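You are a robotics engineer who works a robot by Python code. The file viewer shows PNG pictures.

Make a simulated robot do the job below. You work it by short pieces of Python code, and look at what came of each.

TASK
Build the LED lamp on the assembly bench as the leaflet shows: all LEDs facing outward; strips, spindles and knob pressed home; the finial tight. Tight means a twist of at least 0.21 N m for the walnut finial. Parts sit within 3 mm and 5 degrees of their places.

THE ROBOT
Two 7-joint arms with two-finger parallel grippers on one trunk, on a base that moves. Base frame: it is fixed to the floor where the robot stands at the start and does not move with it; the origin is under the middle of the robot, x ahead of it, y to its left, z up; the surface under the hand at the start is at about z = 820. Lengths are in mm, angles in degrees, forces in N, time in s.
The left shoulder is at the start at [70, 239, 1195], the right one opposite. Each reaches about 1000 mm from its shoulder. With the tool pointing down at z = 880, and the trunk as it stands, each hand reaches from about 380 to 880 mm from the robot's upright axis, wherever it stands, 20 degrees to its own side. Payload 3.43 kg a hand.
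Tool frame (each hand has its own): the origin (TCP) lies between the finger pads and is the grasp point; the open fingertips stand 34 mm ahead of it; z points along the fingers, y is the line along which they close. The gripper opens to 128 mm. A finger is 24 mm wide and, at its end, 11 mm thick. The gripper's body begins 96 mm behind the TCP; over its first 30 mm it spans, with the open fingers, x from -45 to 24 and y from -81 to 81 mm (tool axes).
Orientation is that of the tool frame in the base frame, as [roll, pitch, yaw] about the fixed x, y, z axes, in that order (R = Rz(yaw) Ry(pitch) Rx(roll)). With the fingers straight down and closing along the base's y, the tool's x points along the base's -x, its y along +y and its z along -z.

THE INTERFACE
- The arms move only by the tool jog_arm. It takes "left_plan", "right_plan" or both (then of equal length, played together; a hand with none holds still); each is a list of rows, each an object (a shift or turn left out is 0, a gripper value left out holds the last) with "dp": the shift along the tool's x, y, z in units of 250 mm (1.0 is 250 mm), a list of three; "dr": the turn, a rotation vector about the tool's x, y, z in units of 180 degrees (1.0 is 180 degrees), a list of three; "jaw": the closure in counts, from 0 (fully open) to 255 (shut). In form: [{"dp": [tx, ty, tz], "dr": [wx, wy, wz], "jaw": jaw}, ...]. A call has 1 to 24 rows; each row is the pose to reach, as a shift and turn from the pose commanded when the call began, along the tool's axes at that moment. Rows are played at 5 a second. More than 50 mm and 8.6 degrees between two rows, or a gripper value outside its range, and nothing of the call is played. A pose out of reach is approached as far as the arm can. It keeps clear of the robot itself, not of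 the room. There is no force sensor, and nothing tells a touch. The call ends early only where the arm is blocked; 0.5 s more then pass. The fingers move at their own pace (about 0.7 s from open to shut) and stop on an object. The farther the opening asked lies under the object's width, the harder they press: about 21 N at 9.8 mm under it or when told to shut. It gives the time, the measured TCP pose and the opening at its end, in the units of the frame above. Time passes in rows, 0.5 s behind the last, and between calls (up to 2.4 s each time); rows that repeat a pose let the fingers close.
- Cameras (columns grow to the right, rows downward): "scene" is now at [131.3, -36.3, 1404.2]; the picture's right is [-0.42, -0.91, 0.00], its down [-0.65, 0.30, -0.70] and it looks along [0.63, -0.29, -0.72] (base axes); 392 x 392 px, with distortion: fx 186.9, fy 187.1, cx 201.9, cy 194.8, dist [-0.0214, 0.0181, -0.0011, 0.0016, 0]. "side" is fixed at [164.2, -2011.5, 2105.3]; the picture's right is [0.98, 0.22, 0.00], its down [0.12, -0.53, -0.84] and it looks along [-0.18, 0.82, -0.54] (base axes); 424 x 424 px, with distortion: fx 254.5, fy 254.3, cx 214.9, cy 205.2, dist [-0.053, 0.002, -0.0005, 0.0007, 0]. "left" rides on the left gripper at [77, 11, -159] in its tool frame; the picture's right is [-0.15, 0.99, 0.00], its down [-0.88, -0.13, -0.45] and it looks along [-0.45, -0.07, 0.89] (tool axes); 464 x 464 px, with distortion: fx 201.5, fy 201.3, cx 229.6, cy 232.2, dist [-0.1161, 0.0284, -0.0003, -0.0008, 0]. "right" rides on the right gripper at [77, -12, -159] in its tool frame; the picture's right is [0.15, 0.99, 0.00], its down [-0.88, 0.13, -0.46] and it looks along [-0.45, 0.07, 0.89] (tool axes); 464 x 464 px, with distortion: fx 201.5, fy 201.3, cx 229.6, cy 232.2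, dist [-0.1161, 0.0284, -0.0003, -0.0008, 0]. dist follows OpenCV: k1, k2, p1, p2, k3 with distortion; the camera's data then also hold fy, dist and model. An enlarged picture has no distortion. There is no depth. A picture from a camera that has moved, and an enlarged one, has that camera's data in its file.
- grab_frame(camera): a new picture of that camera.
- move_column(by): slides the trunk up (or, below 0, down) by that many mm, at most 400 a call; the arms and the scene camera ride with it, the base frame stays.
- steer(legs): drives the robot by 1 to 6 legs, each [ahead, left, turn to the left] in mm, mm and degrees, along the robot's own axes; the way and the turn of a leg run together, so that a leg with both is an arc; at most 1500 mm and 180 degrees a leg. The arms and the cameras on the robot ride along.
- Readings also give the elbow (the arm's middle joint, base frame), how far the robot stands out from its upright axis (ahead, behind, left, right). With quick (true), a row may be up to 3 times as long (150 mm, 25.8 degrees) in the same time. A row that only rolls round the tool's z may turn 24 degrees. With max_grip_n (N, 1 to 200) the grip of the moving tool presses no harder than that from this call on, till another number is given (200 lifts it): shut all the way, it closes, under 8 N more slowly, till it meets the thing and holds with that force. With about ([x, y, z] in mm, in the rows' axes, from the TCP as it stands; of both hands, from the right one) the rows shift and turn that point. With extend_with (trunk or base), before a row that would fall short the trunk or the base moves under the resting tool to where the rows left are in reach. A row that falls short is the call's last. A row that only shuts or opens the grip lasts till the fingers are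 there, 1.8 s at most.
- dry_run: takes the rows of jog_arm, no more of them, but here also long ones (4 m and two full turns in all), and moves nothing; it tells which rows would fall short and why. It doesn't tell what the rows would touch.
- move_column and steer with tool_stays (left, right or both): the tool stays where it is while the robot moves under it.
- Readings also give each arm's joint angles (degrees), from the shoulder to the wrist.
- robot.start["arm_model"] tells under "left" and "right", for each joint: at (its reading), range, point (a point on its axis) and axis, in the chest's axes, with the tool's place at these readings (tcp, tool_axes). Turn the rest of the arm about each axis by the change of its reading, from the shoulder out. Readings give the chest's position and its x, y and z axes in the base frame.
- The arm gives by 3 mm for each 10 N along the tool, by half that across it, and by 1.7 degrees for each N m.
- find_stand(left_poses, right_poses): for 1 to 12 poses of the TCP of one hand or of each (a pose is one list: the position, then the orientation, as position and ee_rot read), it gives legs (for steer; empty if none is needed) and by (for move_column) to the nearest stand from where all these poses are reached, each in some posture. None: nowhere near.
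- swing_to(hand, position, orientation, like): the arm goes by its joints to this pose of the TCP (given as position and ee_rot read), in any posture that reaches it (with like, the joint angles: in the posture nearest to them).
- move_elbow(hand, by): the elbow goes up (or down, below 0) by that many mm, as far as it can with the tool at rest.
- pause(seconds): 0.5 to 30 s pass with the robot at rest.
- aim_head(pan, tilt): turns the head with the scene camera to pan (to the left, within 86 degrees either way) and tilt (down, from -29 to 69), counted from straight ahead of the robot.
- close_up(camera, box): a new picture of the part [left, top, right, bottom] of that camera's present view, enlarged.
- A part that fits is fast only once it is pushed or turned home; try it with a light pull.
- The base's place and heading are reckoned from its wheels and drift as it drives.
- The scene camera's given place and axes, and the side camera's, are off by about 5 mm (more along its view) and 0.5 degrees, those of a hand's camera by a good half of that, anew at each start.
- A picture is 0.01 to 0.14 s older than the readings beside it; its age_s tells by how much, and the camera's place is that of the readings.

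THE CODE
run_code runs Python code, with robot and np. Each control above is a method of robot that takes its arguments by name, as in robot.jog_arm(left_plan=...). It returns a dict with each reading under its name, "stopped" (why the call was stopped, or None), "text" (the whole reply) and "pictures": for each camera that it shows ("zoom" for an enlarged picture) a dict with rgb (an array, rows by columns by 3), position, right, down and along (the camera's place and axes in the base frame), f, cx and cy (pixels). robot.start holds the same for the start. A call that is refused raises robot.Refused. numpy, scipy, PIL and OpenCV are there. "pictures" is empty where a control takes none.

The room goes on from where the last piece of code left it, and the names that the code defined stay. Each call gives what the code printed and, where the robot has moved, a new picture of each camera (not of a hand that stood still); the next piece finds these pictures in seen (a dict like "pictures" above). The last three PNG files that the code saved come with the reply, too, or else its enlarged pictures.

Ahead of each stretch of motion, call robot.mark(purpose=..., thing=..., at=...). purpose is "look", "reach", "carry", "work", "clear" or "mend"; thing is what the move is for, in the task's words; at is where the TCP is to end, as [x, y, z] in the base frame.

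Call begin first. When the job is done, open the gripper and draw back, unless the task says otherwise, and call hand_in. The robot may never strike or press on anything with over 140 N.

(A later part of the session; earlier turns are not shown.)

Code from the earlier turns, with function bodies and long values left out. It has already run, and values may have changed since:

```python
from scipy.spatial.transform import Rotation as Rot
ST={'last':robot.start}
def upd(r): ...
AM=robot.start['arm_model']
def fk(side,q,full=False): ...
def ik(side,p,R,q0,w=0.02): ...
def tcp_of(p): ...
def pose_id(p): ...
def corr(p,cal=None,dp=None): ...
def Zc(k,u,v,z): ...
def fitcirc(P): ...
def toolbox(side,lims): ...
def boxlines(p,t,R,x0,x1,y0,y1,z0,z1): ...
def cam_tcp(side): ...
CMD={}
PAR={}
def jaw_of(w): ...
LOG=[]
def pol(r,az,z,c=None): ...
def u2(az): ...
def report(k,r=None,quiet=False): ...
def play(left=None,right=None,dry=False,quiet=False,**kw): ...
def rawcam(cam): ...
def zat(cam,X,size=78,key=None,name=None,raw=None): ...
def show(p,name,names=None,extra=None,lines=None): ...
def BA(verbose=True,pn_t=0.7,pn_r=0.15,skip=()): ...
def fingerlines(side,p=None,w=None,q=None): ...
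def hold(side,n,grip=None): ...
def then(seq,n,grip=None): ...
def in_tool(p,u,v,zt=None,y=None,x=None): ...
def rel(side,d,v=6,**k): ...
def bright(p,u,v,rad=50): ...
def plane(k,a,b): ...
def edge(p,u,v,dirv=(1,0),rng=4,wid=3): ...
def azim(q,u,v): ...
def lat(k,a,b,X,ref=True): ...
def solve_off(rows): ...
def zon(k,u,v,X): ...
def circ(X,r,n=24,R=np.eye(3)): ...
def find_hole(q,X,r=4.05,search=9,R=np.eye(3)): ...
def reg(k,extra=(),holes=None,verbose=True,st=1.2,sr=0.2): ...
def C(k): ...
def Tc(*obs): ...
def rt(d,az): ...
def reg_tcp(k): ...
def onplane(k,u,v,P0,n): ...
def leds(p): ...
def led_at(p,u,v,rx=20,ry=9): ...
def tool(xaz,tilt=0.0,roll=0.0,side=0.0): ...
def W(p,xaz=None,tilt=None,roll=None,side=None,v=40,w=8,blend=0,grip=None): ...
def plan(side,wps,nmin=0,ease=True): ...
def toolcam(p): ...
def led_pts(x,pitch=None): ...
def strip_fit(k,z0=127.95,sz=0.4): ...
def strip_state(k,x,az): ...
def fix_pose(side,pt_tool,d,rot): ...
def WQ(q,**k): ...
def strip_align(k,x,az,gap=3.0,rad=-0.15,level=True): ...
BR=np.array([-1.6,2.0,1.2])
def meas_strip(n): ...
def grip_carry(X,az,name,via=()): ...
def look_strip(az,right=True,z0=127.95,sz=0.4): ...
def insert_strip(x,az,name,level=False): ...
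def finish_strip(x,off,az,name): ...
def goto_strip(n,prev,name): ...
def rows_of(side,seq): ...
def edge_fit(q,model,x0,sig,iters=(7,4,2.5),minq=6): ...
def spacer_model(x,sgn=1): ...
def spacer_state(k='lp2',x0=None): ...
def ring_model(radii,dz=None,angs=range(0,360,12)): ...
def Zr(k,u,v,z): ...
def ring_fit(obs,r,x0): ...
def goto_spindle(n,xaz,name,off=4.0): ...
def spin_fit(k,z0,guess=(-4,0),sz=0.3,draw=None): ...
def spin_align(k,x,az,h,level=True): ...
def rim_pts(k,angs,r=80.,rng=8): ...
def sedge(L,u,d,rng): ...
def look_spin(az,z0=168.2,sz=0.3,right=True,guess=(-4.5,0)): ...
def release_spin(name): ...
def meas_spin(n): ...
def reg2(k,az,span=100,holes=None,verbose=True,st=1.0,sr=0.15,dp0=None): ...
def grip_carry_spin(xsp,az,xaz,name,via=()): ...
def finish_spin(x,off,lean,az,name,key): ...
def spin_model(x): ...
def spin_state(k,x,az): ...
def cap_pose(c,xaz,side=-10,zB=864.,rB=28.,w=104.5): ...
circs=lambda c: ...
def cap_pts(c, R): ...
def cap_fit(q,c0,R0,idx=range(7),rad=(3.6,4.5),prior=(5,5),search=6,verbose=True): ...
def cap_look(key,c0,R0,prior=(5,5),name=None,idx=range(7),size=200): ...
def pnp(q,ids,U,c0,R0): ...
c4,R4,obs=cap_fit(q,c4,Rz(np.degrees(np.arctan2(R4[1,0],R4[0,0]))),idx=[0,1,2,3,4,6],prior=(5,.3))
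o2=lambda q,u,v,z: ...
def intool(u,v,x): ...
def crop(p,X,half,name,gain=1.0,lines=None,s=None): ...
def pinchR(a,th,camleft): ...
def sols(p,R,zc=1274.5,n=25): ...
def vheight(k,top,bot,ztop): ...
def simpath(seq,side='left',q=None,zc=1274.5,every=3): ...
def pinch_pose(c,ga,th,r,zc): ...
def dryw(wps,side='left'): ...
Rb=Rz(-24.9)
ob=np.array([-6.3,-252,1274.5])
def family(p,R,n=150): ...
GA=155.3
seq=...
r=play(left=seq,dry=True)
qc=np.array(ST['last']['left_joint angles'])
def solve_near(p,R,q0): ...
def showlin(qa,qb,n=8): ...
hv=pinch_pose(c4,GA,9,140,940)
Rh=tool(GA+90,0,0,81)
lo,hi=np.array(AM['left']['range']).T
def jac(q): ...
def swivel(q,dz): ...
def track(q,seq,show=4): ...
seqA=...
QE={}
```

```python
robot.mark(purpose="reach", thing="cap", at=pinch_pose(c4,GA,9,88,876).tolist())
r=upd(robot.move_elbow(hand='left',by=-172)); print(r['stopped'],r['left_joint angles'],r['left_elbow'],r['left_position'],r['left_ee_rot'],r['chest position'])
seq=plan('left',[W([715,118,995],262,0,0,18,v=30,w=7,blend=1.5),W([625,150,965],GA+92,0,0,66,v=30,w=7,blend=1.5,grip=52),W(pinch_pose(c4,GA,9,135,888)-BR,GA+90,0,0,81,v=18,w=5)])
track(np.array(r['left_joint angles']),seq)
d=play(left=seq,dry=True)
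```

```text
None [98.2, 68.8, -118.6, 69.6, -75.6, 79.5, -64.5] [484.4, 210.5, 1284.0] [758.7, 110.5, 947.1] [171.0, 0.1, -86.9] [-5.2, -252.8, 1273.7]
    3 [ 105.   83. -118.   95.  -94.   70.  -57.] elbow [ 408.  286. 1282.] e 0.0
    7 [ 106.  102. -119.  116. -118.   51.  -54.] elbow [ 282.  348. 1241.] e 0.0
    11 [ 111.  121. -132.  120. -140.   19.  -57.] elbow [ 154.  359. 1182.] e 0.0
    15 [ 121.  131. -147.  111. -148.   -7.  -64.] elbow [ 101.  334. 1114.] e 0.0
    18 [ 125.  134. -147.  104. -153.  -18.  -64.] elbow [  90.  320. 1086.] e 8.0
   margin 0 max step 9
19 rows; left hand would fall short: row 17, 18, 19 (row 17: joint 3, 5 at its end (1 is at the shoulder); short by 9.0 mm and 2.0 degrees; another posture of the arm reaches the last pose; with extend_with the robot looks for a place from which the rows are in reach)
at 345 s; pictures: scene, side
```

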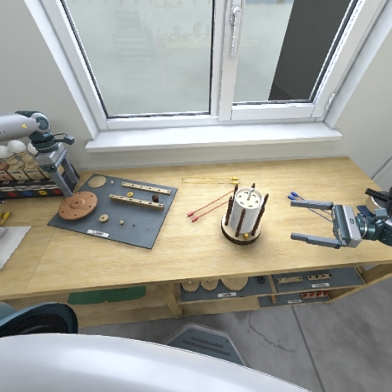

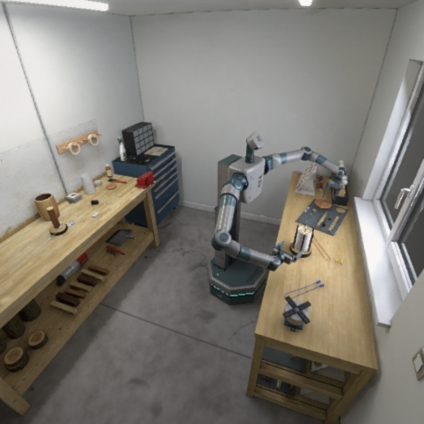

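```python
print(r['text']); print([k for k in r if k not in ('text','pictures')])
```

```text
time: 344.7
left_position: [758.7, 110.5, 947.1]
left_ee_rot: [171.0, 0.1, -86.9]
left_grip_width: 89.2
left_joint angles: [98.2, 68.8, -118.6, 69.6, -75.6, 79.5, -64.5]
left_elbow: [484.4, 210.5, 1284.0]
right_position: [383.7, -697.6, 963.4]
right_ee_rot: [-179.1, -80.1, 59.1]
right_grip_width: 128.0
right_joint angles: [47.2, 63.1, -72.7, 93.8, -17.9, 52.6, -107.6]
right_elbow: [-49.3, -901.3, 1132.1]
trunk travel left (down, up): [-756.0, 184.0]
robot x, y, heading: [-10.4, -251.6, -24.9]
stands out: [631.0, 299.0, 726.0, 684.0]
chest position: [-5.2, -252.8, 1273.7]
chest axes: [[0.9056, -0.4241, -0.0033], [0.4241, 0.9056, -0.0005], [0.0032, -0.0009, 1.0]]
head pan, tilt: [12.0, 48.0]
['stopped', 'time', 'left_position', 'left_ee_rot', 'left_grip_width', 'left_joint angles', 'left_elbow', 'right_position', 'right_ee_rot', 'right_grip_width', 'right_joint angles', 'right_elbow', 'trunk travel left (down, up)', 'robot x, y, heading', 'stands out', 'chest position', 'chest axes', 'head pan, tilt']
at 345 s; pictures: none, as the robot has not moved
```

```python
qc=np.array(r['left_joint angles']); P0=PAR['left'].copy()
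def shifted(seq,dz): return [(q-np.r_[0,0,dz,0,0,0,0],j) for q,j in seq]
def plan_from(q0,wps,side='left',**k):
    P=PAR[side].copy(); PAR[side]=q0.copy(); s=plan(side,wps,**k); PAR[side]=P; return s
for up in(120,175):
  for stay in(True,False):
    print('UP',up,'stay',stay)
    if stay: q=track(qc,[(P0-np.r_[0,0,up*s,0,0,0,0],0) for s in np.linspace(0,1,10)],show=10); st=P0
    else: q=qc; st=P0+np.r_[0,0,up,0,0,0,0]
    sA=plan_from(st,([W([715,118,995],262,0,0,18,v=30,w=7,blend=1.5)] if stay else [])+[W([625,150,965],GA+92,0,0,66,v=30,w=7,blend=1.5),W(pinch_pose(c4,GA,9,135,888),GA+90,0,0,81,v=18,w=5),W(pinch_pose(c4,GA,9,88,876),v=15)])
    q=track(q,shifted(sA,up),show=4)
    sB=plan_from(sA[-1][0],[W(pinch_pose(c4,GA,9,88,960),side=90),W([620,0,1060],220),W([560,-250,1085],204),W(pol(88,114,1085),204),W(pol(88,114,1016))])
    track(q,shifted(sB,up),show=5)
```

```text
UP 120 stay True
    9 [  82.   61. -119.   59.  -70.   67.  -70.] elbow [ 512.  173. 1229.] e 0.0
   margin 28 max step 2
    3 [  91.   78. -122.   89.  -96.   52.  -55.] elbow [ 435.  264. 1261.] e 0.0
    7 [  89.   94. -126.  109. -141.   30.  -30.] elbow [ 334.  329. 1255.] e 0.0
    11 [ 125.  120. -147.  109. -164.    9.  -31.] elbow [ 179.  345. 1136.] e 8.0
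    15 [ 133.  137. -147.   96. -164.  -16.  -55.] elbow [ 104.  301. 1048.] e 8.0
    19 [ 140.  140. -147.   86. -164.  -28.  -59.] elbow [ 110.  276. 1012.] e 8.0
    21 [ 142.  140. -147.   85. -164.  -28.  -59.] elbow [ 118.  272. 1006.] e 8.0
   margin 0 max step 21
    4 [ 137.  136. -147.   97. -164.  -29.  -56.] elbow [ 120.  294. 1036.] e 8.0
    9 [ 137.  124. -147.  116. -164.  -22.  -56.] elbow [ 189.  326. 1092.] e 8.0
    14 [ 150.  126. -147.  136. -164.   -4.  -65.] elbow [ 222.  303. 1057.] e 8.0
    19 [ 158.  146. -147.  144. -164.   21.  -78.] elbow [167. 215. 946.] e 8.0
    22 [ 155.  147. -147.  144. -164.   23.  -88.] elbow [147. 216. 946.] e 8.0
   margin 0 max step 5
UP 120 stay False
    3 [  99.   82. -120.   94.  -96.   61.  -55.] elbow [ 413.  282. 1273.] e 0.0
    7 [  95.   97. -127.  111. -137.   33.  -35.] elbow [ 315.  337. 1253.] e 0.0
    11 [ 125.  122. -147.  109. -164.    9.  -38.] elbow [ 167.  342. 1127.] e 8.0
    15 [ 133.  137. -147.   96. -164.  -16.  -56.] elbow [ 104.  301. 1048.] e 8.0
    19 [ 140.  140. -147.   86. -164.  -28.  -59.] elbow [ 110.  276. 1012.] e 8.0
    21 [ 142.  140. -147.   85. -164.  -28.  -59.] elbow [ 118.  272. 1006.] e 8.0
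   margin 0 max step 17
    4 [ 137.  136. -147.   97. -164.  -29.  -56.] elbow [ 120.  294. 1036.] e 8.0
    9 [ 137.  124. -147.  116. -164.  -22.  -56.] elbow [ 189.  326. 1092.] e 8.0
    14 [ 150.  126. -147.  136. -164.   -4.  -65.] elbow [ 222.  303. 1057.] e 8.0
    19 [ 158.  146. -147.  144. -164.   21.  -78.] elbow [167. 215. 946.] e 8.0
    22 [ 155.  147. -147.  144. -164.   23.  -88.] elbow [147. 216. 946.] e 8.0
   margin 0 max step 5
UP 175 stay True
    9 [  75.   57. -118.   51.  -66.   63.  -74.] elbow [ 520.  149. 1194.] e 0.0
   margin 28 max step 3
    3 [  85.   74. -123.   85.  -95.   44.  -55.] elbow [ 454.  245. 1244.] e 0.0
    7 [  76.   88. -123.  104. -158.   24.  -10.] elbow [ 370.  310. 1246.] e 0.0
    11 [  62.   89. -126.  115. -164.   37.   59.] elbow [ 352.  319. 1243.] e 8.0
    15 [  49.   79. -134.  126. -164.   79.   74.] elbow [ 388.  290. 1190.] e 8.0
    19 [  52.   66. -147.  124. -164.  106.   68.] elbow [ 437.  232. 1137.] e 8.0
    21 [  57.   62. -147.  119. -164.  103.   66.] elbow [ 463.  203. 1134.] e 8.0
   margin 0 max step 24
    4 [  68.   58. -147.  124. -164.  111.   73.] elbow [ 497.  170. 1158.] e 8.0
    9 [  83.   64. -147.  144. -164.  103.   44.] elbow [ 495.  196. 1222.] e 8.0
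    14 [  77.   70. -147.  144. -164.   88.   24.] elbow [ 461.  233. 1211.] e 8.0
    19 [  70.   38. -147.  144. -164.  114.   32.] elbow [ 548.   30. 1128.] e 8.0
    22 [  75.   14. -147.  141. -164.  111.   36.] elbow [ 553. -150. 1142.] e 8.0
   margin 0 max step 10
UP 175 stay False
    3 [  98.   81. -121.   93.  -96.   59.  -54.] elbow [ 417.  279. 1271.] e 0.0
    7 [  90.   93. -129.  108. -146.   29.  -25.] elbow [ 337.  327. 1254.] e 0.0
    11 [ 128.  114. -147.  108. -164.   11.   -3.] elbow [ 225.  346. 1156.] e 8.0
    15 [ 138.  138. -147.   90. -164.  -21.  -49.] elbow [ 112.  288. 1028.] e 8.0
    19 [ 144.  143. -147.   77. -164.  -36.  -58.] elbow [115. 257. 988.] e 8.0
    21 [ 147.  143. -147.   75. -164.  -36.  -59.] elbow [123. 251. 981.] e 8.0
   margin 0 max step 21
    4 [ 142.  141. -147.   88. -164.  -36.  -57.] elbow [ 115.  272. 1006.] e 8.0
    9 [ 138.  128. -147.  110. -164.  -29.  -58.] elbow [ 166.  316. 1069.] e 8.0
    14 [ 147.  128. -147.  130. -164.  -12.  -68.] elbow [ 197.  302. 1049.] e 8.0
    19 [ 153.  147. -147.  144. -164.   12.  -86.] elbow [139. 220. 950.] e 8.0
    22 [ 152.  147. -147.  144. -164.   16.  -96.] elbow [133. 222. 952.] e 8.0
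   margin 0 max step 5
at 345 s; pictures: none, as the robot has not moved
```

```python
for (pp,ang,q0) in[([715,118,1010],(262,0,0,18),(20,67,-5,95,-116,99,-64)),([700,110,1030],(258,0,0,30),(5,62,15,105,-120,88,-70)),([680,100,1020],(252,0,0,45),(-10,55,30,115,-125,75,-80)),([640,130,990],(248,0,0,60),(-25,42,45,120,-120,62,-95))]:
    q,e=solve_near(np.array(pp,float),tool(*ang),q0); print('TARGET',pp,ang,np.round(q),round(e,2)); showlin(qc,q,6)
print(ST['last']['left_ee_rot'])
```

```text
TARGET [715, 118, 1010] (262, 0, 0, 18) [   5.   67.   13.  104. -117.   96.  -66.] 0.05
0.0 tcp [756. 115. 952.] z [-0.15 -0.01 -0.99] x [ 0.06 -1.    0.  ] elbow [ 483.  215. 1286.] wrist [ 791.  118. 1186.] minz 911 maxy 120
0.17 tcp [746.  56. 936.] z [-0.15 -0.05 -0.99] x [-0.09 -0.99  0.06] elbow [ 485.  212. 1248.] wrist [ 781.   66. 1169.] minz 895 maxy 67
0.33 tcp [737.  17. 931.] z [-0.11 -0.09 -0.99] x [-0.19 -0.98  0.11] elbow [ 478.  214. 1210.] wrist [ 763.   38. 1164.] minz 892 maxy 40
0.5 tcp [730.   4. 936.] z [-0.04 -0.12 -0.99] x [-0.25 -0.96  0.13] elbow [ 461.  223. 1175.] wrist [ 741.   33. 1170.] minz 901 maxy 34
0.67 tcp [727.  17. 950.] z [ 0.05 -0.14 -0.99] x [-0.26 -0.96  0.12] elbow [ 435.  238. 1147.] wrist [ 715.   51. 1184.] minz 912 maxy 49
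0.83 tcp [724.  57. 974.] z [ 0.17 -0.12 -0.98] x [-0.22 -0.97  0.08] elbow [ 402.  257. 1126.] wrist [ 683.   85. 1205.] minz 930 maxy 83
1.0 tcp [ 715.  118. 1010.] z [ 0.31 -0.04 -0.95] x [-0.14 -0.99 -0.  ] elbow [ 364.  279. 1117.] wrist [ 643.  128. 1234.] minz 961 maxy 131
TARGET [700, 110, 1030] (258, 0, 0, 30) [  -5.   60.   28.  115. -123.   93.  -71.] 0.03
0.0 tcp [756. 115. 952.] z [-0.15 -0.01 -0.99] x [ 0.06 -1.    0.  ] elbow [ 483.  215. 1286.] wrist [ 791.  118. 1186.] minz 911 maxy 120
0.17 tcp [747.  30. 935.] z [-0.13 -0.06 -0.99] x [-0.15 -0.99  0.08] elbow [ 490.  205. 1242.] wrist [ 778.   44. 1168.] minz 894 maxy 47
0.33 tcp [735. -29. 930.] z [-0.08 -0.13 -0.99] x [-0.3  -0.94  0.15] elbow [ 484.  203. 1196.] wrist [ 754.    2. 1164.] minz 895 maxy 6
0.5 tcp [726. -53. 939.] z [ 0.01 -0.21 -0.98] x [-0.38 -0.9   0.19] elbow [ 463.  211. 1150.] wrist [ 724.   -4. 1170.] minz 901 maxy -7
0.67 tcp [723. -37. 959.] z [ 0.14 -0.25 -0.96] x [-0.4  -0.9   0.18] elbow [ 429.  226. 1111.] wrist [ 688.   23. 1184.] minz 913 maxy 12
0.83 tcp [718.  20. 988.] z [ 0.31 -0.23 -0.92] x [-0.34 -0.93  0.12] elbow [ 381.  250. 1084.] wrist [ 644.   74. 1205.] minz 936 maxy 61
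1.0 tcp [ 700.  110. 1030.] z [ 0.49 -0.1  -0.87] x [-0.21 -0.98 -0.  ] elbow [ 325.  278. 1072.] wrist [ 585.  134. 1234.] minz 973 maxy 133
TARGET [680, 100, 1020] (252, 0, 0, 45) [ -17.   50.   39.  122. -126.   78.  -80.] 0.02
0.0 tcp [756. 115. 952.] z [-0.15 -0.01 -0.99] x [ 0.06 -1.    0.  ] elbow [ 483.  215. 1286.] wrist [ 791.  118. 1186.] minz 911 maxy 120
0.17 tcp [749.  -1. 925.] z [-0.11 -0.09 -0.99] x [-0.22 -0.97  0.11] elbow [ 496.  196. 1234.] wrist [ 775.   20. 1159.] minz 887 maxy 24
0.33 tcp [731. -89. 915.] z [-0.05 -0.22 -0.97] x [-0.42 -0.88  0.22] elbow [ 490.  187. 1174.] wrist [ 742.  -37. 1145.] minz 879 maxy -38
0.5 tcp [ 716. -130.  924.] z [ 0.06 -0.37 -0.93] x [-0.53 -0.8   0.29] elbow [ 462.  192. 1113.] wrist [ 703.  -43. 1143.] minz 879 maxy -62
0.67 tcp [ 712. -111.  945.] z [ 0.23 -0.46 -0.86] x [-0.55 -0.79  0.28] elbow [ 410.  209. 1060.] wrist [ 659.   -3. 1148.] minz 892 maxy -39
0.83 tcp [707. -29. 974.] z [ 0.45 -0.42 -0.79] x [-0.48 -0.86  0.19] elbow [ 339.  237. 1026.] wrist [ 601.   70. 1160.] minz 915 maxy 32
1.0 tcp [ 680.  100. 1020.] z [ 0.67 -0.22 -0.71] x [-0.31 -0.95 -0.  ] elbow [ 252.  271. 1021.] wrist [ 521.  151. 1187.] minz 957 maxy 136
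TARGET [640, 130, 990] (248, 0, 0, 60) [ -29.   36.   50.  123. -118.   58. -101.] 0.02
0.0 tcp [756. 115. 952.] z [-0.15 -0.01 -0.99] x [ 0.06 -1.    0.  ] elbow [ 483.  215. 1286.] wrist [ 791.  118. 1186.] minz 911 maxy 120
0.17 tcp [753. -41. 916.] z [-0.1  -0.15 -0.98] x [-0.31 -0.94  0.18] elbow [ 505.  182. 1225.] wrist [ 776.   -5. 1148.] minz 880 maxy -4
0.33 tcp [ 723. -166.  901.] z [-0.06 -0.38 -0.92] x [-0.54 -0.76  0.35] elbow [ 498.  163. 1146.] wrist [ 736.  -76. 1119.] minz 861 maxy -93
0.5 tcp [ 699. -222.  913.] z [ 0.04 -0.61 -0.79] x [-0.66 -0.61  0.44] elbow [ 455.  162. 1064.] wrist [ 691.  -79. 1100.] minz 863 maxy -129
0.67 tcp [ 697. -188.  933.] z [ 0.25 -0.73 -0.64] x [-0.68 -0.6   0.42] elbow [377. 179. 996.] wrist [ 639.  -16. 1084.] minz 876 maxy -95
0.83 tcp [692. -59. 950.] z [ 0.54 -0.64 -0.54] x [-0.59 -0.75  0.29] elbow [268. 210. 961.] wrist [ 563.   93. 1078.] minz 888 maxy 14
1.0 tcp [640. 130. 990.] z [ 0.8  -0.32 -0.5 ] x [-0.37 -0.93 -0.  ] elbow [142. 246. 975.] wrist [ 451.  207. 1108.] minz 925 maxy 174
[171.0, 0.1, -86.9]
at 345 s; pictures: none, as the robot has not moved
```

```python
qw=np.array([715,118,1010,262,0,0,18.]); Rw=tool(*qw[3:])
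qt,e=solve_near(qw[:3],Rw,(12,67,3,104,-115,96,-64)); print(np.round(qt),e)
rest=[W([625,150,965],GA+92,0,0,66,v=30,w=7,blend=1.5,grip=52),W(pinch_pose(c4,GA,9,135,888)-BR,GA+90,0,0,81,v=18,w=5)]
qq=track(qt,plan_from(qw,rest)); assert qq[0]<0 and qq[2]>0
r=upd(robot.swing_to(hand='left',position=qw[:3].tolist(),orientation=Rot.from_matrix(Rw).as_euler('xyz',degrees=True).tolist(),like=qt.tolist()))
print(r['stopped'],r['time'],r['left_joint angles'],r['left_elbow'],r['left_position'],r['left_ee_rot'],r['chest position'])
PAR['left']=qw.copy(); CMD['left']=(qw[:3].copy(),Rw); report('left',r)
seq=plan('left',rest); track(np.array(r['left_joint angles']),seq); d=play(left=seq,dry=True)
```

```text
[   5.   68.   12.  104. -116.   95.  -65.] 0.026397320164521912
    3 [ -18.   52.   39.  118. -126.   82.  -79.] elbow [ 254.  278. 1031.] e 0.0
    7 [ -29.   31.   51.  119. -114.   54. -111.] elbow [116. 221. 953.] e 0.0
    11 [ -28.   19.   52.  108.  -87.   44. -150.] elbow [ 70. 159. 915.] e 0.0
    13 [ -26.   16.   53.  104.  -80.   46. -159.] elbow [ 69. 138. 904.] e 0.0
   margin 13 max step 10
None 349.8 [101.8, 91.1, -107.4, 105.1, -101.6, 69.3, -56.5] [357.5, 314.5, 1267.8] [715.3, 117.0, 1010.5] [-162.2, 0.0, -97.8] [-4.7, -251.2, 1273.0]
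left t 349.8 cmd [ 715.  118. 1010.  262.    0.    0.   18.] cam-cmd [-0.83 -0.33  0.7 ] [0.09 0.   0.15] read-cmd [ 0.3 -1.   0.5] [0.03 0.2  0.2 ] grip 89.2 q [101.8, 91.1, -107.4, 105.1, -101.6, 69.3, -56.5]
    3 [  99.  104. -113.  118. -121.   46.  -53.] elbow [ 265.  353. 1249.] e 0.0
    7 [ 111.  122. -134.  119. -148.   12.  -53.] elbow [ 141.  357. 1178.] e 0.0
    11 [ 124.  133. -147.  108. -156.  -11.  -59.] elbow [  93.  325. 1096.] e 8.0
    13 [ 126.  136. -147.  104. -159.  -17.  -59.] elbow [  86.  315. 1078.] e 8.0
   margin 0 max step 9
14 rows; left hand would fall short: row 13, 14 (row 13: joint 2, 7 at its end (1 is at the shoulder); short by 6.0 mm and 1.0 degrees; another posture of the arm reaches the last pose; with extend_with the robot looks for a place from which the rows are in reach)
at 350 s; pictures: scene, left, side
```

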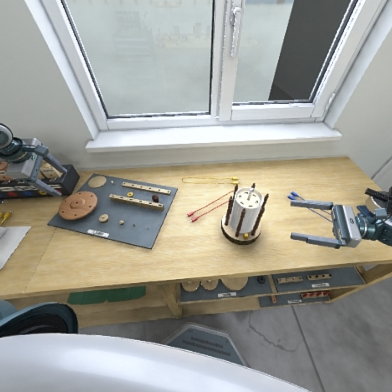

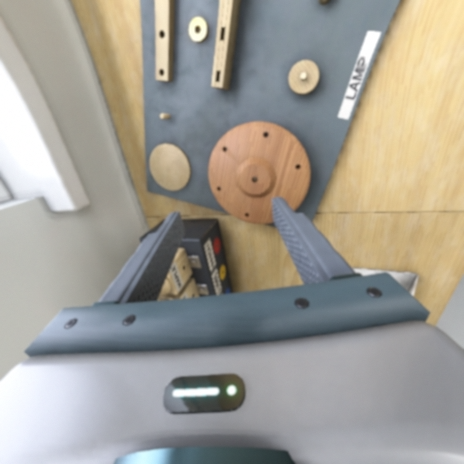

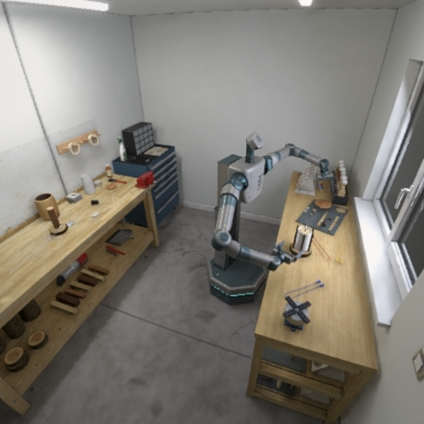

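```python
qc=np.array(r['left_joint angles'])
qt,e=solve_near(qw[:3],Rw,(10,84,-12,105,-104,76,-58)); print(np.round(qt),e); showlin(qc,qt,4)
qq=track(qt,plan_from(qw,rest))
qt2,e=solve_near(qw[:3],Rw,(5,76,2,105,-108,86,-60)); print(np.round(qt2),e); showlin(qc,qt2,4)
qq=track(qt2,plan_from(qw,rest))
```

```text
[   8.   91.  -15.  104. -101.   68.  -56.] 0.05339537160207648
0.0 tcp [ 712.  122. 1014.] z [ 0.31 -0.04 -0.95] x [-0.14 -0.99  0.  ] elbow [ 357.  318. 1270.] wrist [ 638.  132. 1239.] minz 965 maxy 135
0.25 tcp [ 712.  123. 1015.] z [ 0.31 -0.04 -0.95] x [-0.13 -0.99 -0.  ] elbow [ 358.  317. 1273.] wrist [ 639.  132. 1239.] minz 965 maxy 136
0.5 tcp [ 713.  122. 1014.] z [ 0.31 -0.04 -0.95] x [-0.13 -0.99 -0.  ] elbow [ 359.  317. 1275.] wrist [ 640.  131. 1238.] minz 965 maxy 135
0.75 tcp [ 714.  120. 1013.] z [ 0.31 -0.04 -0.95] x [-0.14 -0.99 -0.  ] elbow [ 361.  315. 1275.] wrist [ 642.  130. 1237.] minz 963 maxy 133
1.0 tcp [ 715.  118. 1010.] z [ 0.31 -0.04 -0.95] x [-0.14 -0.99 -0.  ] elbow [ 363.  314. 1275.] wrist [ 643.  128. 1234.] minz 961 maxy 131
    3 [  20.  107.  -54.  118. -132.   25.  -28.] elbow [ 315.  324. 1377.] e 0.0
    7 [ 104.  119. -132.  119. -164.   11.  -27.] elbow [ 156.  363. 1206.] e 8.0
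    11 [ 124.  134. -147.  108. -164.  -11.  -52.] elbow [  89.  321. 1089.] e 8.0
    13 [ 127.  137. -147.  104. -164.  -17.  -55.] elbow [  83.  311. 1072.] e 8.0
   margin 0 max step 26
[  -0.   76.    8.  104. -110.   85.  -61.] 0.02803387204247077
0.0 tcp [ 712.  122. 1014.] z [ 0.31 -0.04 -0.95] x [-0.14 -0.99  0.  ] elbow [ 357.  318. 1270.] wrist [ 638.  132. 1239.] minz 965 maxy 135
0.25 tcp [ 729.   97. 1035.] z [ 0.33 -0.02 -0.94] x [-0.2  -0.98 -0.05] elbow [ 380.  304. 1269.] wrist [ 651.  102. 1257.] minz 984 maxy 113
0.5 tcp [ 737.   74. 1035.] z [ 0.33 -0.03 -0.94] x [-0.24 -0.97 -0.05] elbow [ 395.  294. 1246.] wrist [ 658.   82. 1258.] minz 985 maxy 94
0.75 tcp [ 732.   76. 1024.] z [ 0.32 -0.05 -0.95] x [-0.22 -0.97 -0.02] elbow [ 389.  293. 1211.] wrist [ 656.   88. 1247.] minz 974 maxy 96
1.0 tcp [ 715.  118. 1010.] z [ 0.31 -0.04 -0.95] x [-0.14 -0.99 -0.  ] elbow [ 359.  304. 1178.] wrist [ 643.  128. 1234.] minz 961 maxy 131
    3 [ -24.   56.   39.  118. -124.   76.  -75.] elbow [ 249.  299. 1061.] e 0.0
    7 [ -34.   34.   49.  119. -113.   47. -107.] elbow [108. 249. 981.] e 0.0
    11 [ -33.   22.   48.  108.  -83.   38. -151.] elbow [ 61. 186. 936.] e 0.0
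    13 [ -30.   19.   50.  104.  -76.   41. -161.] elbow [ 61. 161. 919.] e 0.0
   margin 11 max step 11
at 350 s; pictures: none, as the robot has not moved
```

```python
qt2=[float(round(v,1)) for v in qt2]; print(qt2)
try:
    r=upd(robot.swing_to(hand='left',position=qw[:3].tolist(),orientation=Rot.from_matrix(Rw).as_euler('xyz',degrees=True).tolist(),like=qt2))
    print(r['text'])
except robot.Refused as e: print('refused',e)
seq=plan('left',rest); d=play(left=seq,dry=True)
```

```text
[-0.2, 76.5, 7.7, 104.4, -110.2, 85.0, -61.1]
time: 355.3
left_position: [714.7, 118.1, 1011.2]
left_ee_rot: [-162.3, -0.1, -97.8]
left_grip_width: 89.2
left_joint angles: [98.9, 91.1, -104.6, 104.8, -101.3, 69.3, -56.8]
left_elbow: [357.5, 314.5, 1267.8]
right_position: [383.8, -697.5, 963.4]
right_ee_rot: [-179.1, -80.1, 59.1]
right_grip_width: 128.0
right_joint angles: [47.2, 63.0, -72.7, 93.7, -17.9, 52.7, -107.5]
right_elbow: [-48.6, -902.7, 1129.6]
trunk travel left (down, up): [-754.0, 186.0]
robot x, y, heading: [-10.4, -251.6, -24.9]
stands out: [625.0, 299.0, 732.0, 684.0]
chest position: [-4.7, -251.2, 1273.0]
chest axes: [[0.9056, -0.4241, -0.0026], [0.4241, 0.9056, -0.0006], [0.0026, -0.0006, 1.0]]
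head pan, tilt: [12.0, 48.0]
14 rows; left hand would fall short: row 13, 14 (row 13: joint 2, 7 at its end (1 is at the shoulder); short by 6.0 mm and 1.0 degrees; another posture of the arm reaches the last pose; with extend_with the robot looks for a place from which the rows are in reach)
at 355 s; pictures: scene, side
```

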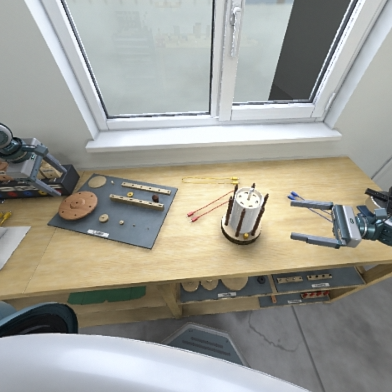

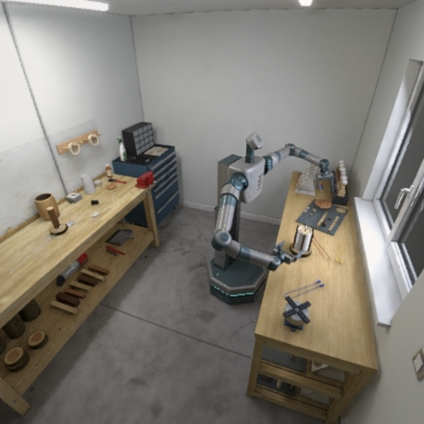

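```python
import time
# fast FK/Jacobian
_m=AM['left']; _P=np.array(_m['point'],float); _A=np.array(_m['axis'],float); _at=np.array(_m['at'],float); _tcp=np.array(_m['tcp'],float); _TA=np.array(_m['tool_axes'],float).T
_K=np.array([[[0,-a[2],a[1]],[a[2],0,-a[0]],[-a[1],a[0],0]] for a in _A/np.linalg.norm(_A,axis=1)[:,None]]); _K2=_K@_K; I3=np.eye(3)
def ffk(q):
    th=np.radians(q-_at); Rs=I3+np.sin(th)[:,None,None]*_K+(1-np.cos(th))[:,None,None]*_K2
    R=I3; t=np.zeros(3); P=np.empty((7,3)); A=np.empty((7,3))
    for i in range(7):
        P[i]=R@_P[i]+t; A[i]=R@_A[i]; t=R@(_P[i]-Rs[i]@_P[i])+t; R=R@Rs[i]
    return R@_tcp+t,R@_TA,P,A
def ftrack(q,poses,dzs=None,nit=3):
    out=[]; q=q.copy()
    for k,pq in enumerate(poses):
        p=Rb.T@(pq[:3]-ob-[0,0,0 if dzs is None else dzs[k]]); R1=Rb.T@tool(*pq[3:])
        for it in range(nit):
            t,R,P,A=ffk(q); E=R1@R.T; e=np.r_[p-t,150*np.array([E[2,1]-E[1,2],E[0,2]-E[2,0],E[1,0]-E[0,1]])]; d=t-P
            J=np.array([A[:,1]*d[:,2]-A[:,2]*d[:,1],A[:,2]*d[:,0]-A[:,0]*d[:,2],A[:,0]*d[:,1]-A[:,1]*d[:,0],300*A[:,0],300*A[:,1],300*A[:,2]])*np.pi/180
            q=q+J.T@np.linalg.solve(J@J.T+0.02*np.eye(6),e)
        out.append(np.r_[q,np.linalg.norm(e),Rb@P[3]+ob+[0,0,0 if dzs is None else dzs[k]],Rb@P[5]+ob+[0,0,0 if dzs is None else dzs[k]]])
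    return np.array(out)
def dense(Q,step=14,astep=3.):
    out=[]
    for a,b in zip(Q[:-1],Q[1:]):
        a=np.array(a,float); b=np.array(b,float); n=int(max(np.linalg.norm(b[:3]-a[:3])/step,np.linalg.norm(b[3:7]-a[3:7])/astep,abs(b[7]-a[7])/step if len(a)>7 else 0,1))+1
        out+=[a+(b-a)*s for s in np.linspace(0,1,n+1)[1:]]
    return np.array(out)
t0=time.time()
D=dense([[540.7,-516.7,1021,382,0,0,0,21],[540.7,-516.7,1115,382,0,0,0,21],[761,110,1060,273,0,0,-9,21],[761,110,918,273,0,0,-9,21]])
o=ftrack(np.array([112.4,6.0,-127.5,90.6,-63.7,57.6,116.7]),D[:,:7],D[:,7]); print(np.round(o[-1]),time.time()-t0,len(D))
D=dense([[531,-581,1021,322,0,0,0,21],[531,-581,1120,322,0,0,0,21],[830,-78,1105,322,0,0,0,21],[830,-78,1056,322,0,0,0,21]])
o=ftrack(np.array([110.2,-1.9,-126.1,79.9,-60.1,60.4,54.6]),D[:,:7],D[:,7]); print(np.round(o[-1]),'was',[108.3, 51.0, -122.3, 68.6, -72.6, 78.0, -0.6])
for l in LOG:
    if l[0]=='left': pass
print([(np.round(l[1][:4]).tolist(),np.round(l[6]).tolist()) for l in LOG if l[0]=='left'][:6])
```

```text
[  96.   64. -129.   65.  -68.   70.  -68.    0.  504.  189. 1299.  798.  112. 1151.] 0.10545659065246582 66
[ 111.   47. -134.   67.  -65.   71.   -3.    0.  549.   84. 1386.  830.  -78. 1292.] was [108.3, 51.0, -122.3, 68.6, -72.6, 78.0, -0.6]
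[([668.0, -117.0, 1062.0, 159.0], [90.0, 65.0, -90.0, 108.0, -90.0, 90.0, -133.0]), ([670.0, -120.0, 892.0, 159.0], [77.0, 61.0, -98.0, 102.0, -100.0, 73.0, -133.0]), ([671.0, -121.0, 869.0, 159.0], [75.0, 60.0, -98.0, 100.0, -102.0, 70.0, -134.0]), ([413.0, -532.0, 919.0, 172.0], [81.0, 7.0, -99.0, 101.0, -101.0, 82.0, -68.0]), ([415.0, -533.0, 909.0, 172.0], [80.0, 7.0, -100.0, 100.0, -102.0, 81.0, -69.0]), ([414.0, -533.0, 896.0, 172.0], [79.0, 7.0, -100.0, 99.0, -103.0, 80.0, -69.0])]
at 355 s; pictures: none, as the robot has not moved
```

```python
print(np.abs(tool(352,-18,90)-tool(262,0,0,18)).max())
qc=np.array(ST['last']['left_joint angles']); S0=[715,118,1010,352,-18,90,0,0]
def hand_pts(pq):
    R=tool(*pq[3:7]); return pq[:3]+np.array([(0,50,34),(0,-50,34),(0,70,-96),(0,-70,-96),(100,11,-172),(85,11,-150),(0,0,-236),(0,55,-236),(0,-55,-236),(55,0,-236),(-55,0,-236)])@R.T
def clear(D):
    m=1e3
    for pq in D[::3]:
        H=hand_pts(pq); ylim=293+(669-H[:,0])*0.21
        dl=np.where(H[:,2]<1130,np.maximum(ylim-H[:,1],455-H[:,0]),1e3); dl=np.where(H[:,0]>680,np.where(H[:,2]<1120,225-H[:,1],1e3),dl)
        m=min(m,dl.min(),(915+0.12*H[:,1]-H[:,0]).min())
    return m
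def zclear(D):
    m=1e3
    for pq in D[::2]:
        H=hand_pts(pq); top=np.where((H[:,0]-0.51*H[:,1]>530)&(H[:,1]<240),878,825); m=min(m,(H[:,2]-top).min())
    return m
def evalpath(vias,up,roll,ga,verbose=False):
    hv=np.r_[pinch_pose(c4,ga,9,135,900),ga+180,-81,roll,0,up]; pn=np.r_[pinch_pose(c4,ga,9,88,876),ga+180,-81,roll,0,up]
    Q=[S0]+vias+[hv]; D=dense(Q,20,4); cl=clear(D); zc=zclear(D)
    if cl<15 or zc<3: return -1e3+min(cl,zc),None
    D=np.r_[D,dense([hv,pn],20,4)]; o=ftrack(qc,D[:,:7],D[:,7],2)
    mg=np.minimum(o[:,:7]-lo,hi-o[:,:7]); mg[:,2]+=8; mg=mg.min(); st=np.abs(np.diff(o[:,:7],axis=0)).max()
    sc=min(mg,22)-0.25*len(D)-0.8*max(0,st-10)-5*o[:,7].max()
    if verbose: print(np.round(o[::5]))
    return sc,(round(mg),round(st),len(D),round(cl),round(zc),np.round(o[-1,:7]).tolist())
rg=np.random.default_rng(1); res=[]; t0=time.time()
while time.time()-t0<50:
    up=rg.choice([0,90,175]); roll=rg.choice([90,90,-90,270]); ga=155.3 if roll==90 else 161
    f=rg.uniform(.1,.9)
    via=[rg.uniform(560,800),rg.uniform(-200,140),rg.uniform(920,1060),rg.uniform(250,430),-rg.uniform(10,85),90+(roll-90)*f+rg.uniform(-30,30),0,up]
    sc,info=evalpath([via],up,roll,ga); res.append((sc,up,roll,np.round(via).tolist(),info))
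res.sort(key=lambda x:-x[0]); print(len(res))
for x in res[:25]: print(round(x[0]),*x[1:])
```

```text
3.885780586188048e-16
4659
-1016 0 90 [585.0, 90.0, 1053.0, 338.0, -73.0, 75.0, 0.0, 0.0] None
-1017 0 90 [598.0, 136.0, 1051.0, 335.0, -66.0, 119.0, 0.0, 0.0] None
-1018 90 90 [632.0, 54.0, 1051.0, 314.0, -80.0, 113.0, 0.0, 90.0] None
-1018 90 90 [594.0, 98.0, 1024.0, 334.0, -70.0, 88.0, 0.0, 90.0] None
-1019 0 90 [669.0, 68.0, 1041.0, 304.0, -80.0, 78.0, 0.0, 0.0] None
-1019 175 90 [625.0, 39.0, 1055.0, 341.0, -73.0, 82.0, 0.0, 175.0] None
-1019 0 90 [614.0, 53.0, 1047.0, 307.0, -60.0, 81.0, 0.0, 0.0] None
-1019 175 90 [580.0, 84.0, 986.0, 343.0, -73.0, 94.0, 0.0, 175.0] None
-1020 175 90 [693.0, 122.0, 1004.0, 313.0, -83.0, 78.0, 0.0, 175.0] None
-1020 175 90 [743.0, 108.0, 1050.0, 351.0, -66.0, 106.0, 0.0, 175.0] None
-1020 0 270 [626.0, 13.0, 1050.0, 307.0, -64.0, 258.0, 0.0, 0.0] None
-1020 175 90 [654.0, 130.0, 1034.0, 360.0, -68.0, 114.0, 0.0, 175.0] None
-1020 0 90 [719.0, 114.0, 1029.0, 359.0, -79.0, 81.0, 0.0, 0.0] None
-1020 175 90 [683.0, 79.0, 1036.0, 338.0, -59.0, 118.0, 0.0, 175.0] None
-1020 175 -90 [725.0, 31.0, 1057.0, 343.0, -70.0, -58.0, 0.0, 175.0] None
-1020 90 90 [726.0, 52.0, 1059.0, 378.0, -65.0, 80.0, 0.0, 90.0] None
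-1020 90 90 [569.0, 121.0, 1014.0, 366.0, -82.0, 106.0, 0.0, 90.0] None
-1020 0 270 [673.0, 131.0, 1027.0, 333.0, -49.0, 263.0, 0.0, 0.0] None
-1020 90 90 [673.0, 139.0, 1017.0, 366.0, -72.0, 103.0, 0.0, 90.0] None
-1020 175 90 [585.0, -10.0, 1054.0, 329.0, -67.0, 63.0, 0.0, 175.0] None
-1020 0 -90 [624.0, 4.0, 1023.0, 327.0, -79.0, -55.0, 0.0, 0.0] None
-1020 175 270 [620.0, 56.0, 999.0, 342.0, -79.0, 243.0, 0.0, 175.0] None
-1021 175 90 [660.0, 8.0, 1034.0, 359.0, -81.0, 115.0, 0.0, 175.0] None
-1021 0 90 [719.0, 65.0, 1043.0, 336.0, -59.0, 62.0, 0.0, 0.0] None
-1021 90 90 [600.0, -7.0, 1051.0, 316.0, -65.0, 71.0, 0.0, 90.0] None
at 355 s; pictures: none, as the robot has not moved
```

```python
def zclear(D):
    m=1e3
    for pq in D[::2]:
        H=hand_pts(pq); d=(H[:,0]-662)*0.9-(H[:,1]-231)*0.435
        top=np.where((d>-5)&(H[:,1]<240),832,825); top=np.where((d>0)&(H[:,1]<40),np.where(d>100,880,856),top); top=np.where(np.linalg.norm(H[:,:2]-c4[:2],axis=1)<90,873,top); m=min(m,(H[:,2]-top).min())
    return m
res=[]; t0=time.time()
while time.time()-t0<55:
    up=rg.choice([0,90,175]); roll=rg.choice([90,90,-90,270]); ga=155.3 if roll==90 else 161
    f=rg.uniform(.1,.9)
    via=[rg.uniform(560,800),rg.uniform(-200,140),rg.uniform(920,1060),rg.uniform(250,430),-rg.uniform(10,85),90+(roll-90)*f+rg.uniform(-30,30),0,up]
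    sc,info=evalpath([via],up,roll,ga); res.append((sc,up,roll,np.round(via).tolist(),info))
res.sort(key=lambda x:-x[0]); print(len(res),sum(x[4] is not None for x in res))
for x in res[:25]: print(round(x[0]),*x[1:])
```

```text
1766 749
-3 175 -90 [658.0, -106.0, 1029.0, 276.0, -11.0, 10.0, 0.0, 175.0] (31, 7, 66, 42, 9, [30.0, 63.0, -119.0, 73.0, -70.0, -79.0, 82.0])
-11 90 -90 [638.0, -194.0, 1049.0, 263.0, -46.0, 25.0, 0.0, 90.0] (26, 13, 68, 40, 20, [31.0, 76.0, -111.0, 91.0, 106.0, 73.0, -106.0])
-12 90 -90 [673.0, -163.0, 1042.0, 252.0, -59.0, -76.0, 0.0, 90.0] (33, 9, 77, 38, 19, [32.0, 75.0, -113.0, 91.0, 106.0, 74.0, -106.0])
-15 90 -90 [601.0, 63.0, 1040.0, 312.0, -73.0, 10.0, 0.0, 90.0] (11, 8, 57, 38, 18, [53.0, 71.0, -141.0, 91.0, -67.0, -82.0, 78.0])
-19 0 -90 [607.0, 43.0, 943.0, 326.0, -57.0, -53.0, 0.0, 0.0] (-2, 4, 53, 42, 16, [136.0, 137.0, -157.0, 105.0, -129.0, -9.0, 88.0])
-19 90 -90 [611.0, -169.0, 950.0, 257.0, -80.0, -27.0, 0.0, 90.0] (28, 18, 71, 39, 7, [35.0, 75.0, -117.0, 91.0, 107.0, 75.0, -105.0])
-20 90 90 [673.0, 1.0, 988.0, 298.0, -12.0, 98.0, 0.0, 90.0] (7, 9, 37, 41, 16, [55.0, 71.0, -146.0, 86.0, -73.0, -82.0, -97.0])
-20 0 90 [626.0, 124.0, 966.0, 344.0, -24.0, 77.0, 0.0, 0.0] (-2, 6, 23, 46, 23, [135.0, 134.0, -157.0, 100.0, -164.0, -14.0, -55.0])
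-21 0 90 [564.0, -18.0, 1014.0, 320.0, -59.0, 82.0, 0.0, 0.0] (-4, 4, 28, 49, 20, [135.0, 135.0, -156.0, 100.0, -168.0, -14.0, -52.0])
-22 0 90 [631.0, 131.0, 936.0, 331.0, -14.0, 94.0, 0.0, 0.0] (-6, 5, 26, 43, 20, [131.0, 128.0, -161.0, 100.0, -136.0, -18.0, -80.0])
-23 0 -90 [582.0, -58.0, 1048.0, 319.0, -54.0, 28.0, 0.0, 0.0] (-5, 4, 54, 48, 20, [134.0, 134.0, -160.0, 105.0, -114.0, -12.0, 76.0])
-23 0 90 [627.0, 99.0, 930.0, 319.0, -24.0, 79.0, 0.0, 0.0] (-8, 5, 27, 38, 21, [129.0, 124.0, -163.0, 100.0, -124.0, -22.0, -89.0])
-23 0 -90 [601.0, 41.0, 961.0, 320.0, -12.0, 44.0, 0.0, 0.0] (-5, 4, 56, 38, 20, [133.0, 133.0, -160.0, 105.0, -112.0, -13.0, 74.0])
-23 0 -90 [561.0, -117.0, 1006.0, 305.0, -50.0, 45.0, 0.0, 0.0] (-3, 5, 58, 35, 19, [135.0, 135.0, -158.0, 105.0, -121.0, -10.0, 81.0])
-23 0 -90 [664.0, 127.0, 1001.0, 331.0, -14.0, 24.0, 0.0, 0.0] (-5, 5, 55, 35, 21, [134.0, 133.0, -160.0, 105.0, -113.0, -13.0, 75.0])
-24 0 90 [639.0, 61.0, 1007.0, 335.0, -29.0, 71.0, 0.0, 0.0] (-1, 6, 24, 51, 20, [135.0, 134.0, -156.0, 100.0, -165.0, -14.0, -54.0])
-24 0 90 [690.0, 104.0, 1045.0, 328.0, -22.0, 61.0, 0.0, 0.0] (-5, 6, 30, 40, 20, [132.0, 129.0, -160.0, 100.0, -137.0, -18.0, -79.0])
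-25 0 -90 [575.0, -89.0, 957.0, 266.0, -43.0, -70.0, 0.0, 0.0] (2, 5, 71, 38, 13, [139.0, 143.0, -153.0, 105.0, -17.0, 6.0, -28.0])
-25 0 90 [578.0, -47.0, 984.0, 281.0, -31.0, 84.0, 0.0, 0.0] (-3, 5, 41, 41, 17, [144.0, 147.0, -146.0, 100.0, -55.0, 21.0, -174.0])
-25 0 -90 [625.0, -150.0, 1042.0, 260.0, -33.0, -19.0, 0.0, 0.0] (1, 4, 69, 43, 17, [140.0, 144.0, -152.0, 105.0, -27.0, 6.0, -19.0])
-26 0 -90 [575.0, 73.0, 992.0, 322.0, -18.0, -85.0, 0.0, 0.0] (-2, 5, 65, 37, 24, [136.0, 138.0, -157.0, 105.0, -137.0, -8.0, 96.0])
-26 0 -90 [660.0, 115.0, 985.0, 287.0, -22.0, -47.0, 0.0, 0.0] (-2, 4, 64, 18, 14, [141.0, 146.0, -151.0, 105.0, -50.0, 8.0, 2.0])
-26 0 -90 [572.0, -36.0, 1005.0, 320.0, -71.0, 28.0, 0.0, 0.0] (-5, 4, 56, 41, 20, [133.0, 133.0, -160.0, 105.0, -111.0, -14.0, 73.0])
-27 0 -90 [623.0, 69.0, 1059.0, 298.0, -51.0, -56.0, 0.0, 0.0] (-2, 4, 59, 32, 22, [142.0, 146.0, -150.0, 105.0, -53.0, 9.0, 5.0])
-27 0 90 [567.0, -116.0, 990.0, 296.0, -15.0, 63.0, 0.0, 0.0] (-3, 5, 40, 49, 19, [133.0, 132.0, -158.0, 100.0, -150.0, -15.0, -67.0])
at 355 s; pictures: none, as the robot has not moved
```

```python
def evalp2(via,up,ride,verbose=False,ga=155.3):
    S1=list(S0); S1[7]=up; S1[2]+=up if ride else 0
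    hv=np.r_[pinch_pose(c4,ga,9,135,890),ga+180,-81,90,0,up]; pn=np.r_[pinch_pose(c4,ga,9,88,876),ga+180,-81,90,0,up]
    D0=dense([S0,S1],25,4); D=dense([S1,list(via)+[0,up],hv],20,4); cl=clear(D); zc=zclear(D)
    if cl<25 or zc<8: return -1e3+min(cl,zc),None,None
    n=len(D); D=np.r_[D0,D,dense([hv,pn],20,4)]; o=ftrack(qc,D[:,:7],D[:,7],2)
    mg=np.minimum(o[:,:7]-lo,hi-o[:,:7]); mg[:,2]+=6; mg=mg.min(); st=np.abs(np.diff(o[:,:7],axis=0)).max()
    sc=min(mg,28)-0.3*n-1.5*max(0,st-8)-5*o[:,7].max()
    if verbose: print(np.round(o[::3]))
    return sc,(round(mg),round(st),n,round(cl),round(zc),np.round(o[-1,:7]).tolist()),o[-1,:7]
BEST={}
for up,ride in((130,False),(175,False),(175,True)):
    v=np.array([673,1,988,298,-12,98.]); b=evalp2(v,up,ride); t0=time.time()
    while time.time()-t0<17:
        v2=v+rg.normal(size=6)*[25,40,25,12,10,10]*rg.choice([.3,1,2]); s=evalp2(v2,up,ride)
        if s[0]>b[0]: v,b=v2,s
    BEST[up,ride]=(v,b); print(up,ride,np.round(v),round(b[0],1),b[1])
```

```text
130 False [453.  71. 958. 295. -41. 125.] 2.0 (22, 8, 35, 44, 10, [38.0, 69.0, -127.0, 78.0, -76.0, -79.0, -96.0])
175 False [ 321.  122. 1391.  315.  -14.  195.] -46.5 (-22, 6, 60, 59, 25, [171.0, 167.0, -127.0, 68.0, -74.0, 56.0, -194.0])
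175 True [ 309.  198. 1031.  451.  -40.   61.] -64.1 (-39, 8, 59, 67, 10, [48.0, 35.0, -192.0, 68.0, -202.0, 108.0, 113.0])
at 355 s; pictures: none, as the robot has not moved
```

```python
ga=155.3
def run(Q,verbose=True,q0=None):
    D=dense(Q,15,3); o=ftrack(qc if q0 is None else q0,D[:,:7],D[:,7],2); mg=np.minimum(o[:,:7]-lo,hi-o[:,:7]); 
    if verbose: print('  margins',np.round(mg.min(0)),'step',round(np.abs(np.diff(o[:,:7],axis=0)).max()),'min|J6|',round(np.abs(o[:,5]).min()),'end',np.round(o[-1,:7]),'elbow',np.round(o[-1,8:11]),'err',round(o[:,7].max(),1),'clear',round(clear(D)))
    return o
for up in(130,175):
  hv=np.r_[pinch_pose(c4,ga,9,135,890),ga+180,-81,90,0,up]; pn=np.r_[pinch_pose(c4,ga,9,88,876),ga+180,-81,90,0,up]
  for V1 in([700,20,980,340,-18,90],[690,-60,980,320,-18,90]):
    for V2 in(None,[620,40,940,300,-45,90],[600,20,930,310,-60,90],[600,60,930,290,-40,90]):
        print(up,V1,V2); Q=[S0,V1+[0,0],V1+[0,up]]+([V2+[0,up]] if V2 else [])+[hv,pn]; run(Q)
```

```text
130 [700, 20, 980, 340, -18, 90] None
  margins [ 72.  58.  23.  33. -95.  33.  88.] step 14 min|J6| 25 end [  35.   69. -122.   78. -258.   77.   84.] elbow [ 400.  256. 1250.] err 4.6 clear 42
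130 [700, 20, 980, 340, -18, 90] [620, 40, 940, 300, -45, 90]
  margins [  72.   58.   19.   33.   39.   41. -107.] step 43 min|J6| 4 end [  16.   71.  -94.   78.   94.   69. -277.] elbow [ 362.  279. 1243.] err 9.3 clear 37
130 [700, 20, 980, 340, -18, 90] [600, 20, 930, 310, -60, 90]
  margins [  72.   58.   31.   32. -116.   37.   89.] step 18 min|J6| 15 end [  26.   71. -108.   78. -262.   73.   83.] elbow [ 380.  269. 1247.] err 4.5 clear 39
130 [700, 20, 980, 340, -18, 90] [600, 60, 930, 290, -40, 90]
  margins [  72.   58.   24.   33.   46.   35. -106.] step 17 min|J6| 13 end [  32.   70. -117.   78.  101.   76. -276.] elbow [ 393.  261. 1249.] err 3.1 clear 25
130 [690, -60, 980, 320, -18, 90] None
  margins [  72.   58.   34.   32. -100.   38.   89.] step 18 min|J6| 18 end [  24.   71. -105.   78. -263.   72.   83.] elbow [ 375.  271. 1246.] err 6.0 clear 42
130 [690, -60, 980, 320, -18, 90] [620, 40, 940, 300, -45, 90]
  margins [  72.   58.   25.   32.   48.   42. -107.] step 44 min|J6| 6 end [  14.   71.  -91.   78.   93.   68. -277.] elbow [ 358.  281. 1242.] err 10.4 clear 36
130 [690, -60, 980, 320, -18, 90] [600, 20, 930, 310, -60, 90]
  margins [  64.   58.   33.   32. -119.   46.   89.] step 29 min|J6| 10 end [   3.   71.  -75.   78. -271.   63.   83.] elbow [ 336.  290. 1236.] err 8.2 clear 39
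130 [690, -60, 980, 320, -18, 90] [600, 60, 930, 290, -40, 90]
  margins [  72.   58.   27.   32.   52.   36. -106.] step 20 min|J6| 15 end [  30.   70. -114.   78.  100.   74. -276.] elbow [ 387.  264. 1248.] err 5.0 clear 25
175 [700, 20, 980, 340, -18, 90] None
  margins [ 72.  58.  30.  33. -99.  37.  85.] step 13 min|J6| 25 end [  20.   64. -104.   68. -263.   73.   87.] elbow [ 373.  249. 1247.] err 4.0 clear 42
175 [700, 20, 980, 340, -18, 90] [620, 40, 940, 300, -45, 90]
  margins [72. 58. 28. 33. 15. 39. 76.] step 10 min|J6| 1 end [ 18.  65. -99.  68. -85. -71. -93.] elbow [ 366.  252. 1246.] err 3.8 clear 37
175 [700, 20, 980, 340, -18, 90] [600, 20, 930, 310, -60, 90]
  margins [  69.   58.   30.   33. -121.   44.   85.] step 15 min|J6| 15 end [   8.   65.  -82.   68. -272.   66.   87.] elbow [ 341.  264. 1240.] err 3.8 clear 39
175 [700, 20, 980, 340, -18, 90] [600, 60, 930, 290, -40, 90]
  margins [  57.   58.   12.   33.   40.   47. -103.] step 29 min|J6| 5 end [  -3.   63.  -64.   68.   80.   60. -273.] elbow [ 313.  273. 1230.] err 5.1 clear 25
175 [690, -60, 980, 320, -18, 90] None
  margins [  65.   58.   32.   32. -110.   45.   85.] step 16 min|J6| 18 end [   4.   64.  -77.   68. -274.   64.   87.] elbow [ 333.  267. 1237.] err 4.9 clear 42
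175 [690, -60, 980, 320, -18, 90] [620, 40, 940, 300, -45, 90]
  margins [72. 58. -4. 32. 41. 27. 76.] step 13 min|J6| 0 end [  36.   61. -132.   68.  -71.  -83.  -91.] elbow [ 415.  217. 1250.] err 3.4 clear 36
175 [690, -60, 980, 320, -18, 90] [600, 20, 930, 310, -60, 90]
  margins [ 33.  44.  32.  32. -82.  47. 105.] step 22 min|J6| 2 end [ -18.   22.   34.   68. -228.  -42.  -24.] elbow [ 144.  139. 1069.] err 31.4 clear 39
175 [690, -60, 980, 320, -18, 90] [600, 60, 930, 290, -40, 90]
  margins [  57.   58.   23.   32.   48.   47. -103.] step 25 min|J6| 9 end [  -3.   63.  -63.   68.   80.   60. -272.] elbow [ 312.  273. 1230.] err 6.1 clear 25
at 355 s; pictures: none, as the robot has not moved
```

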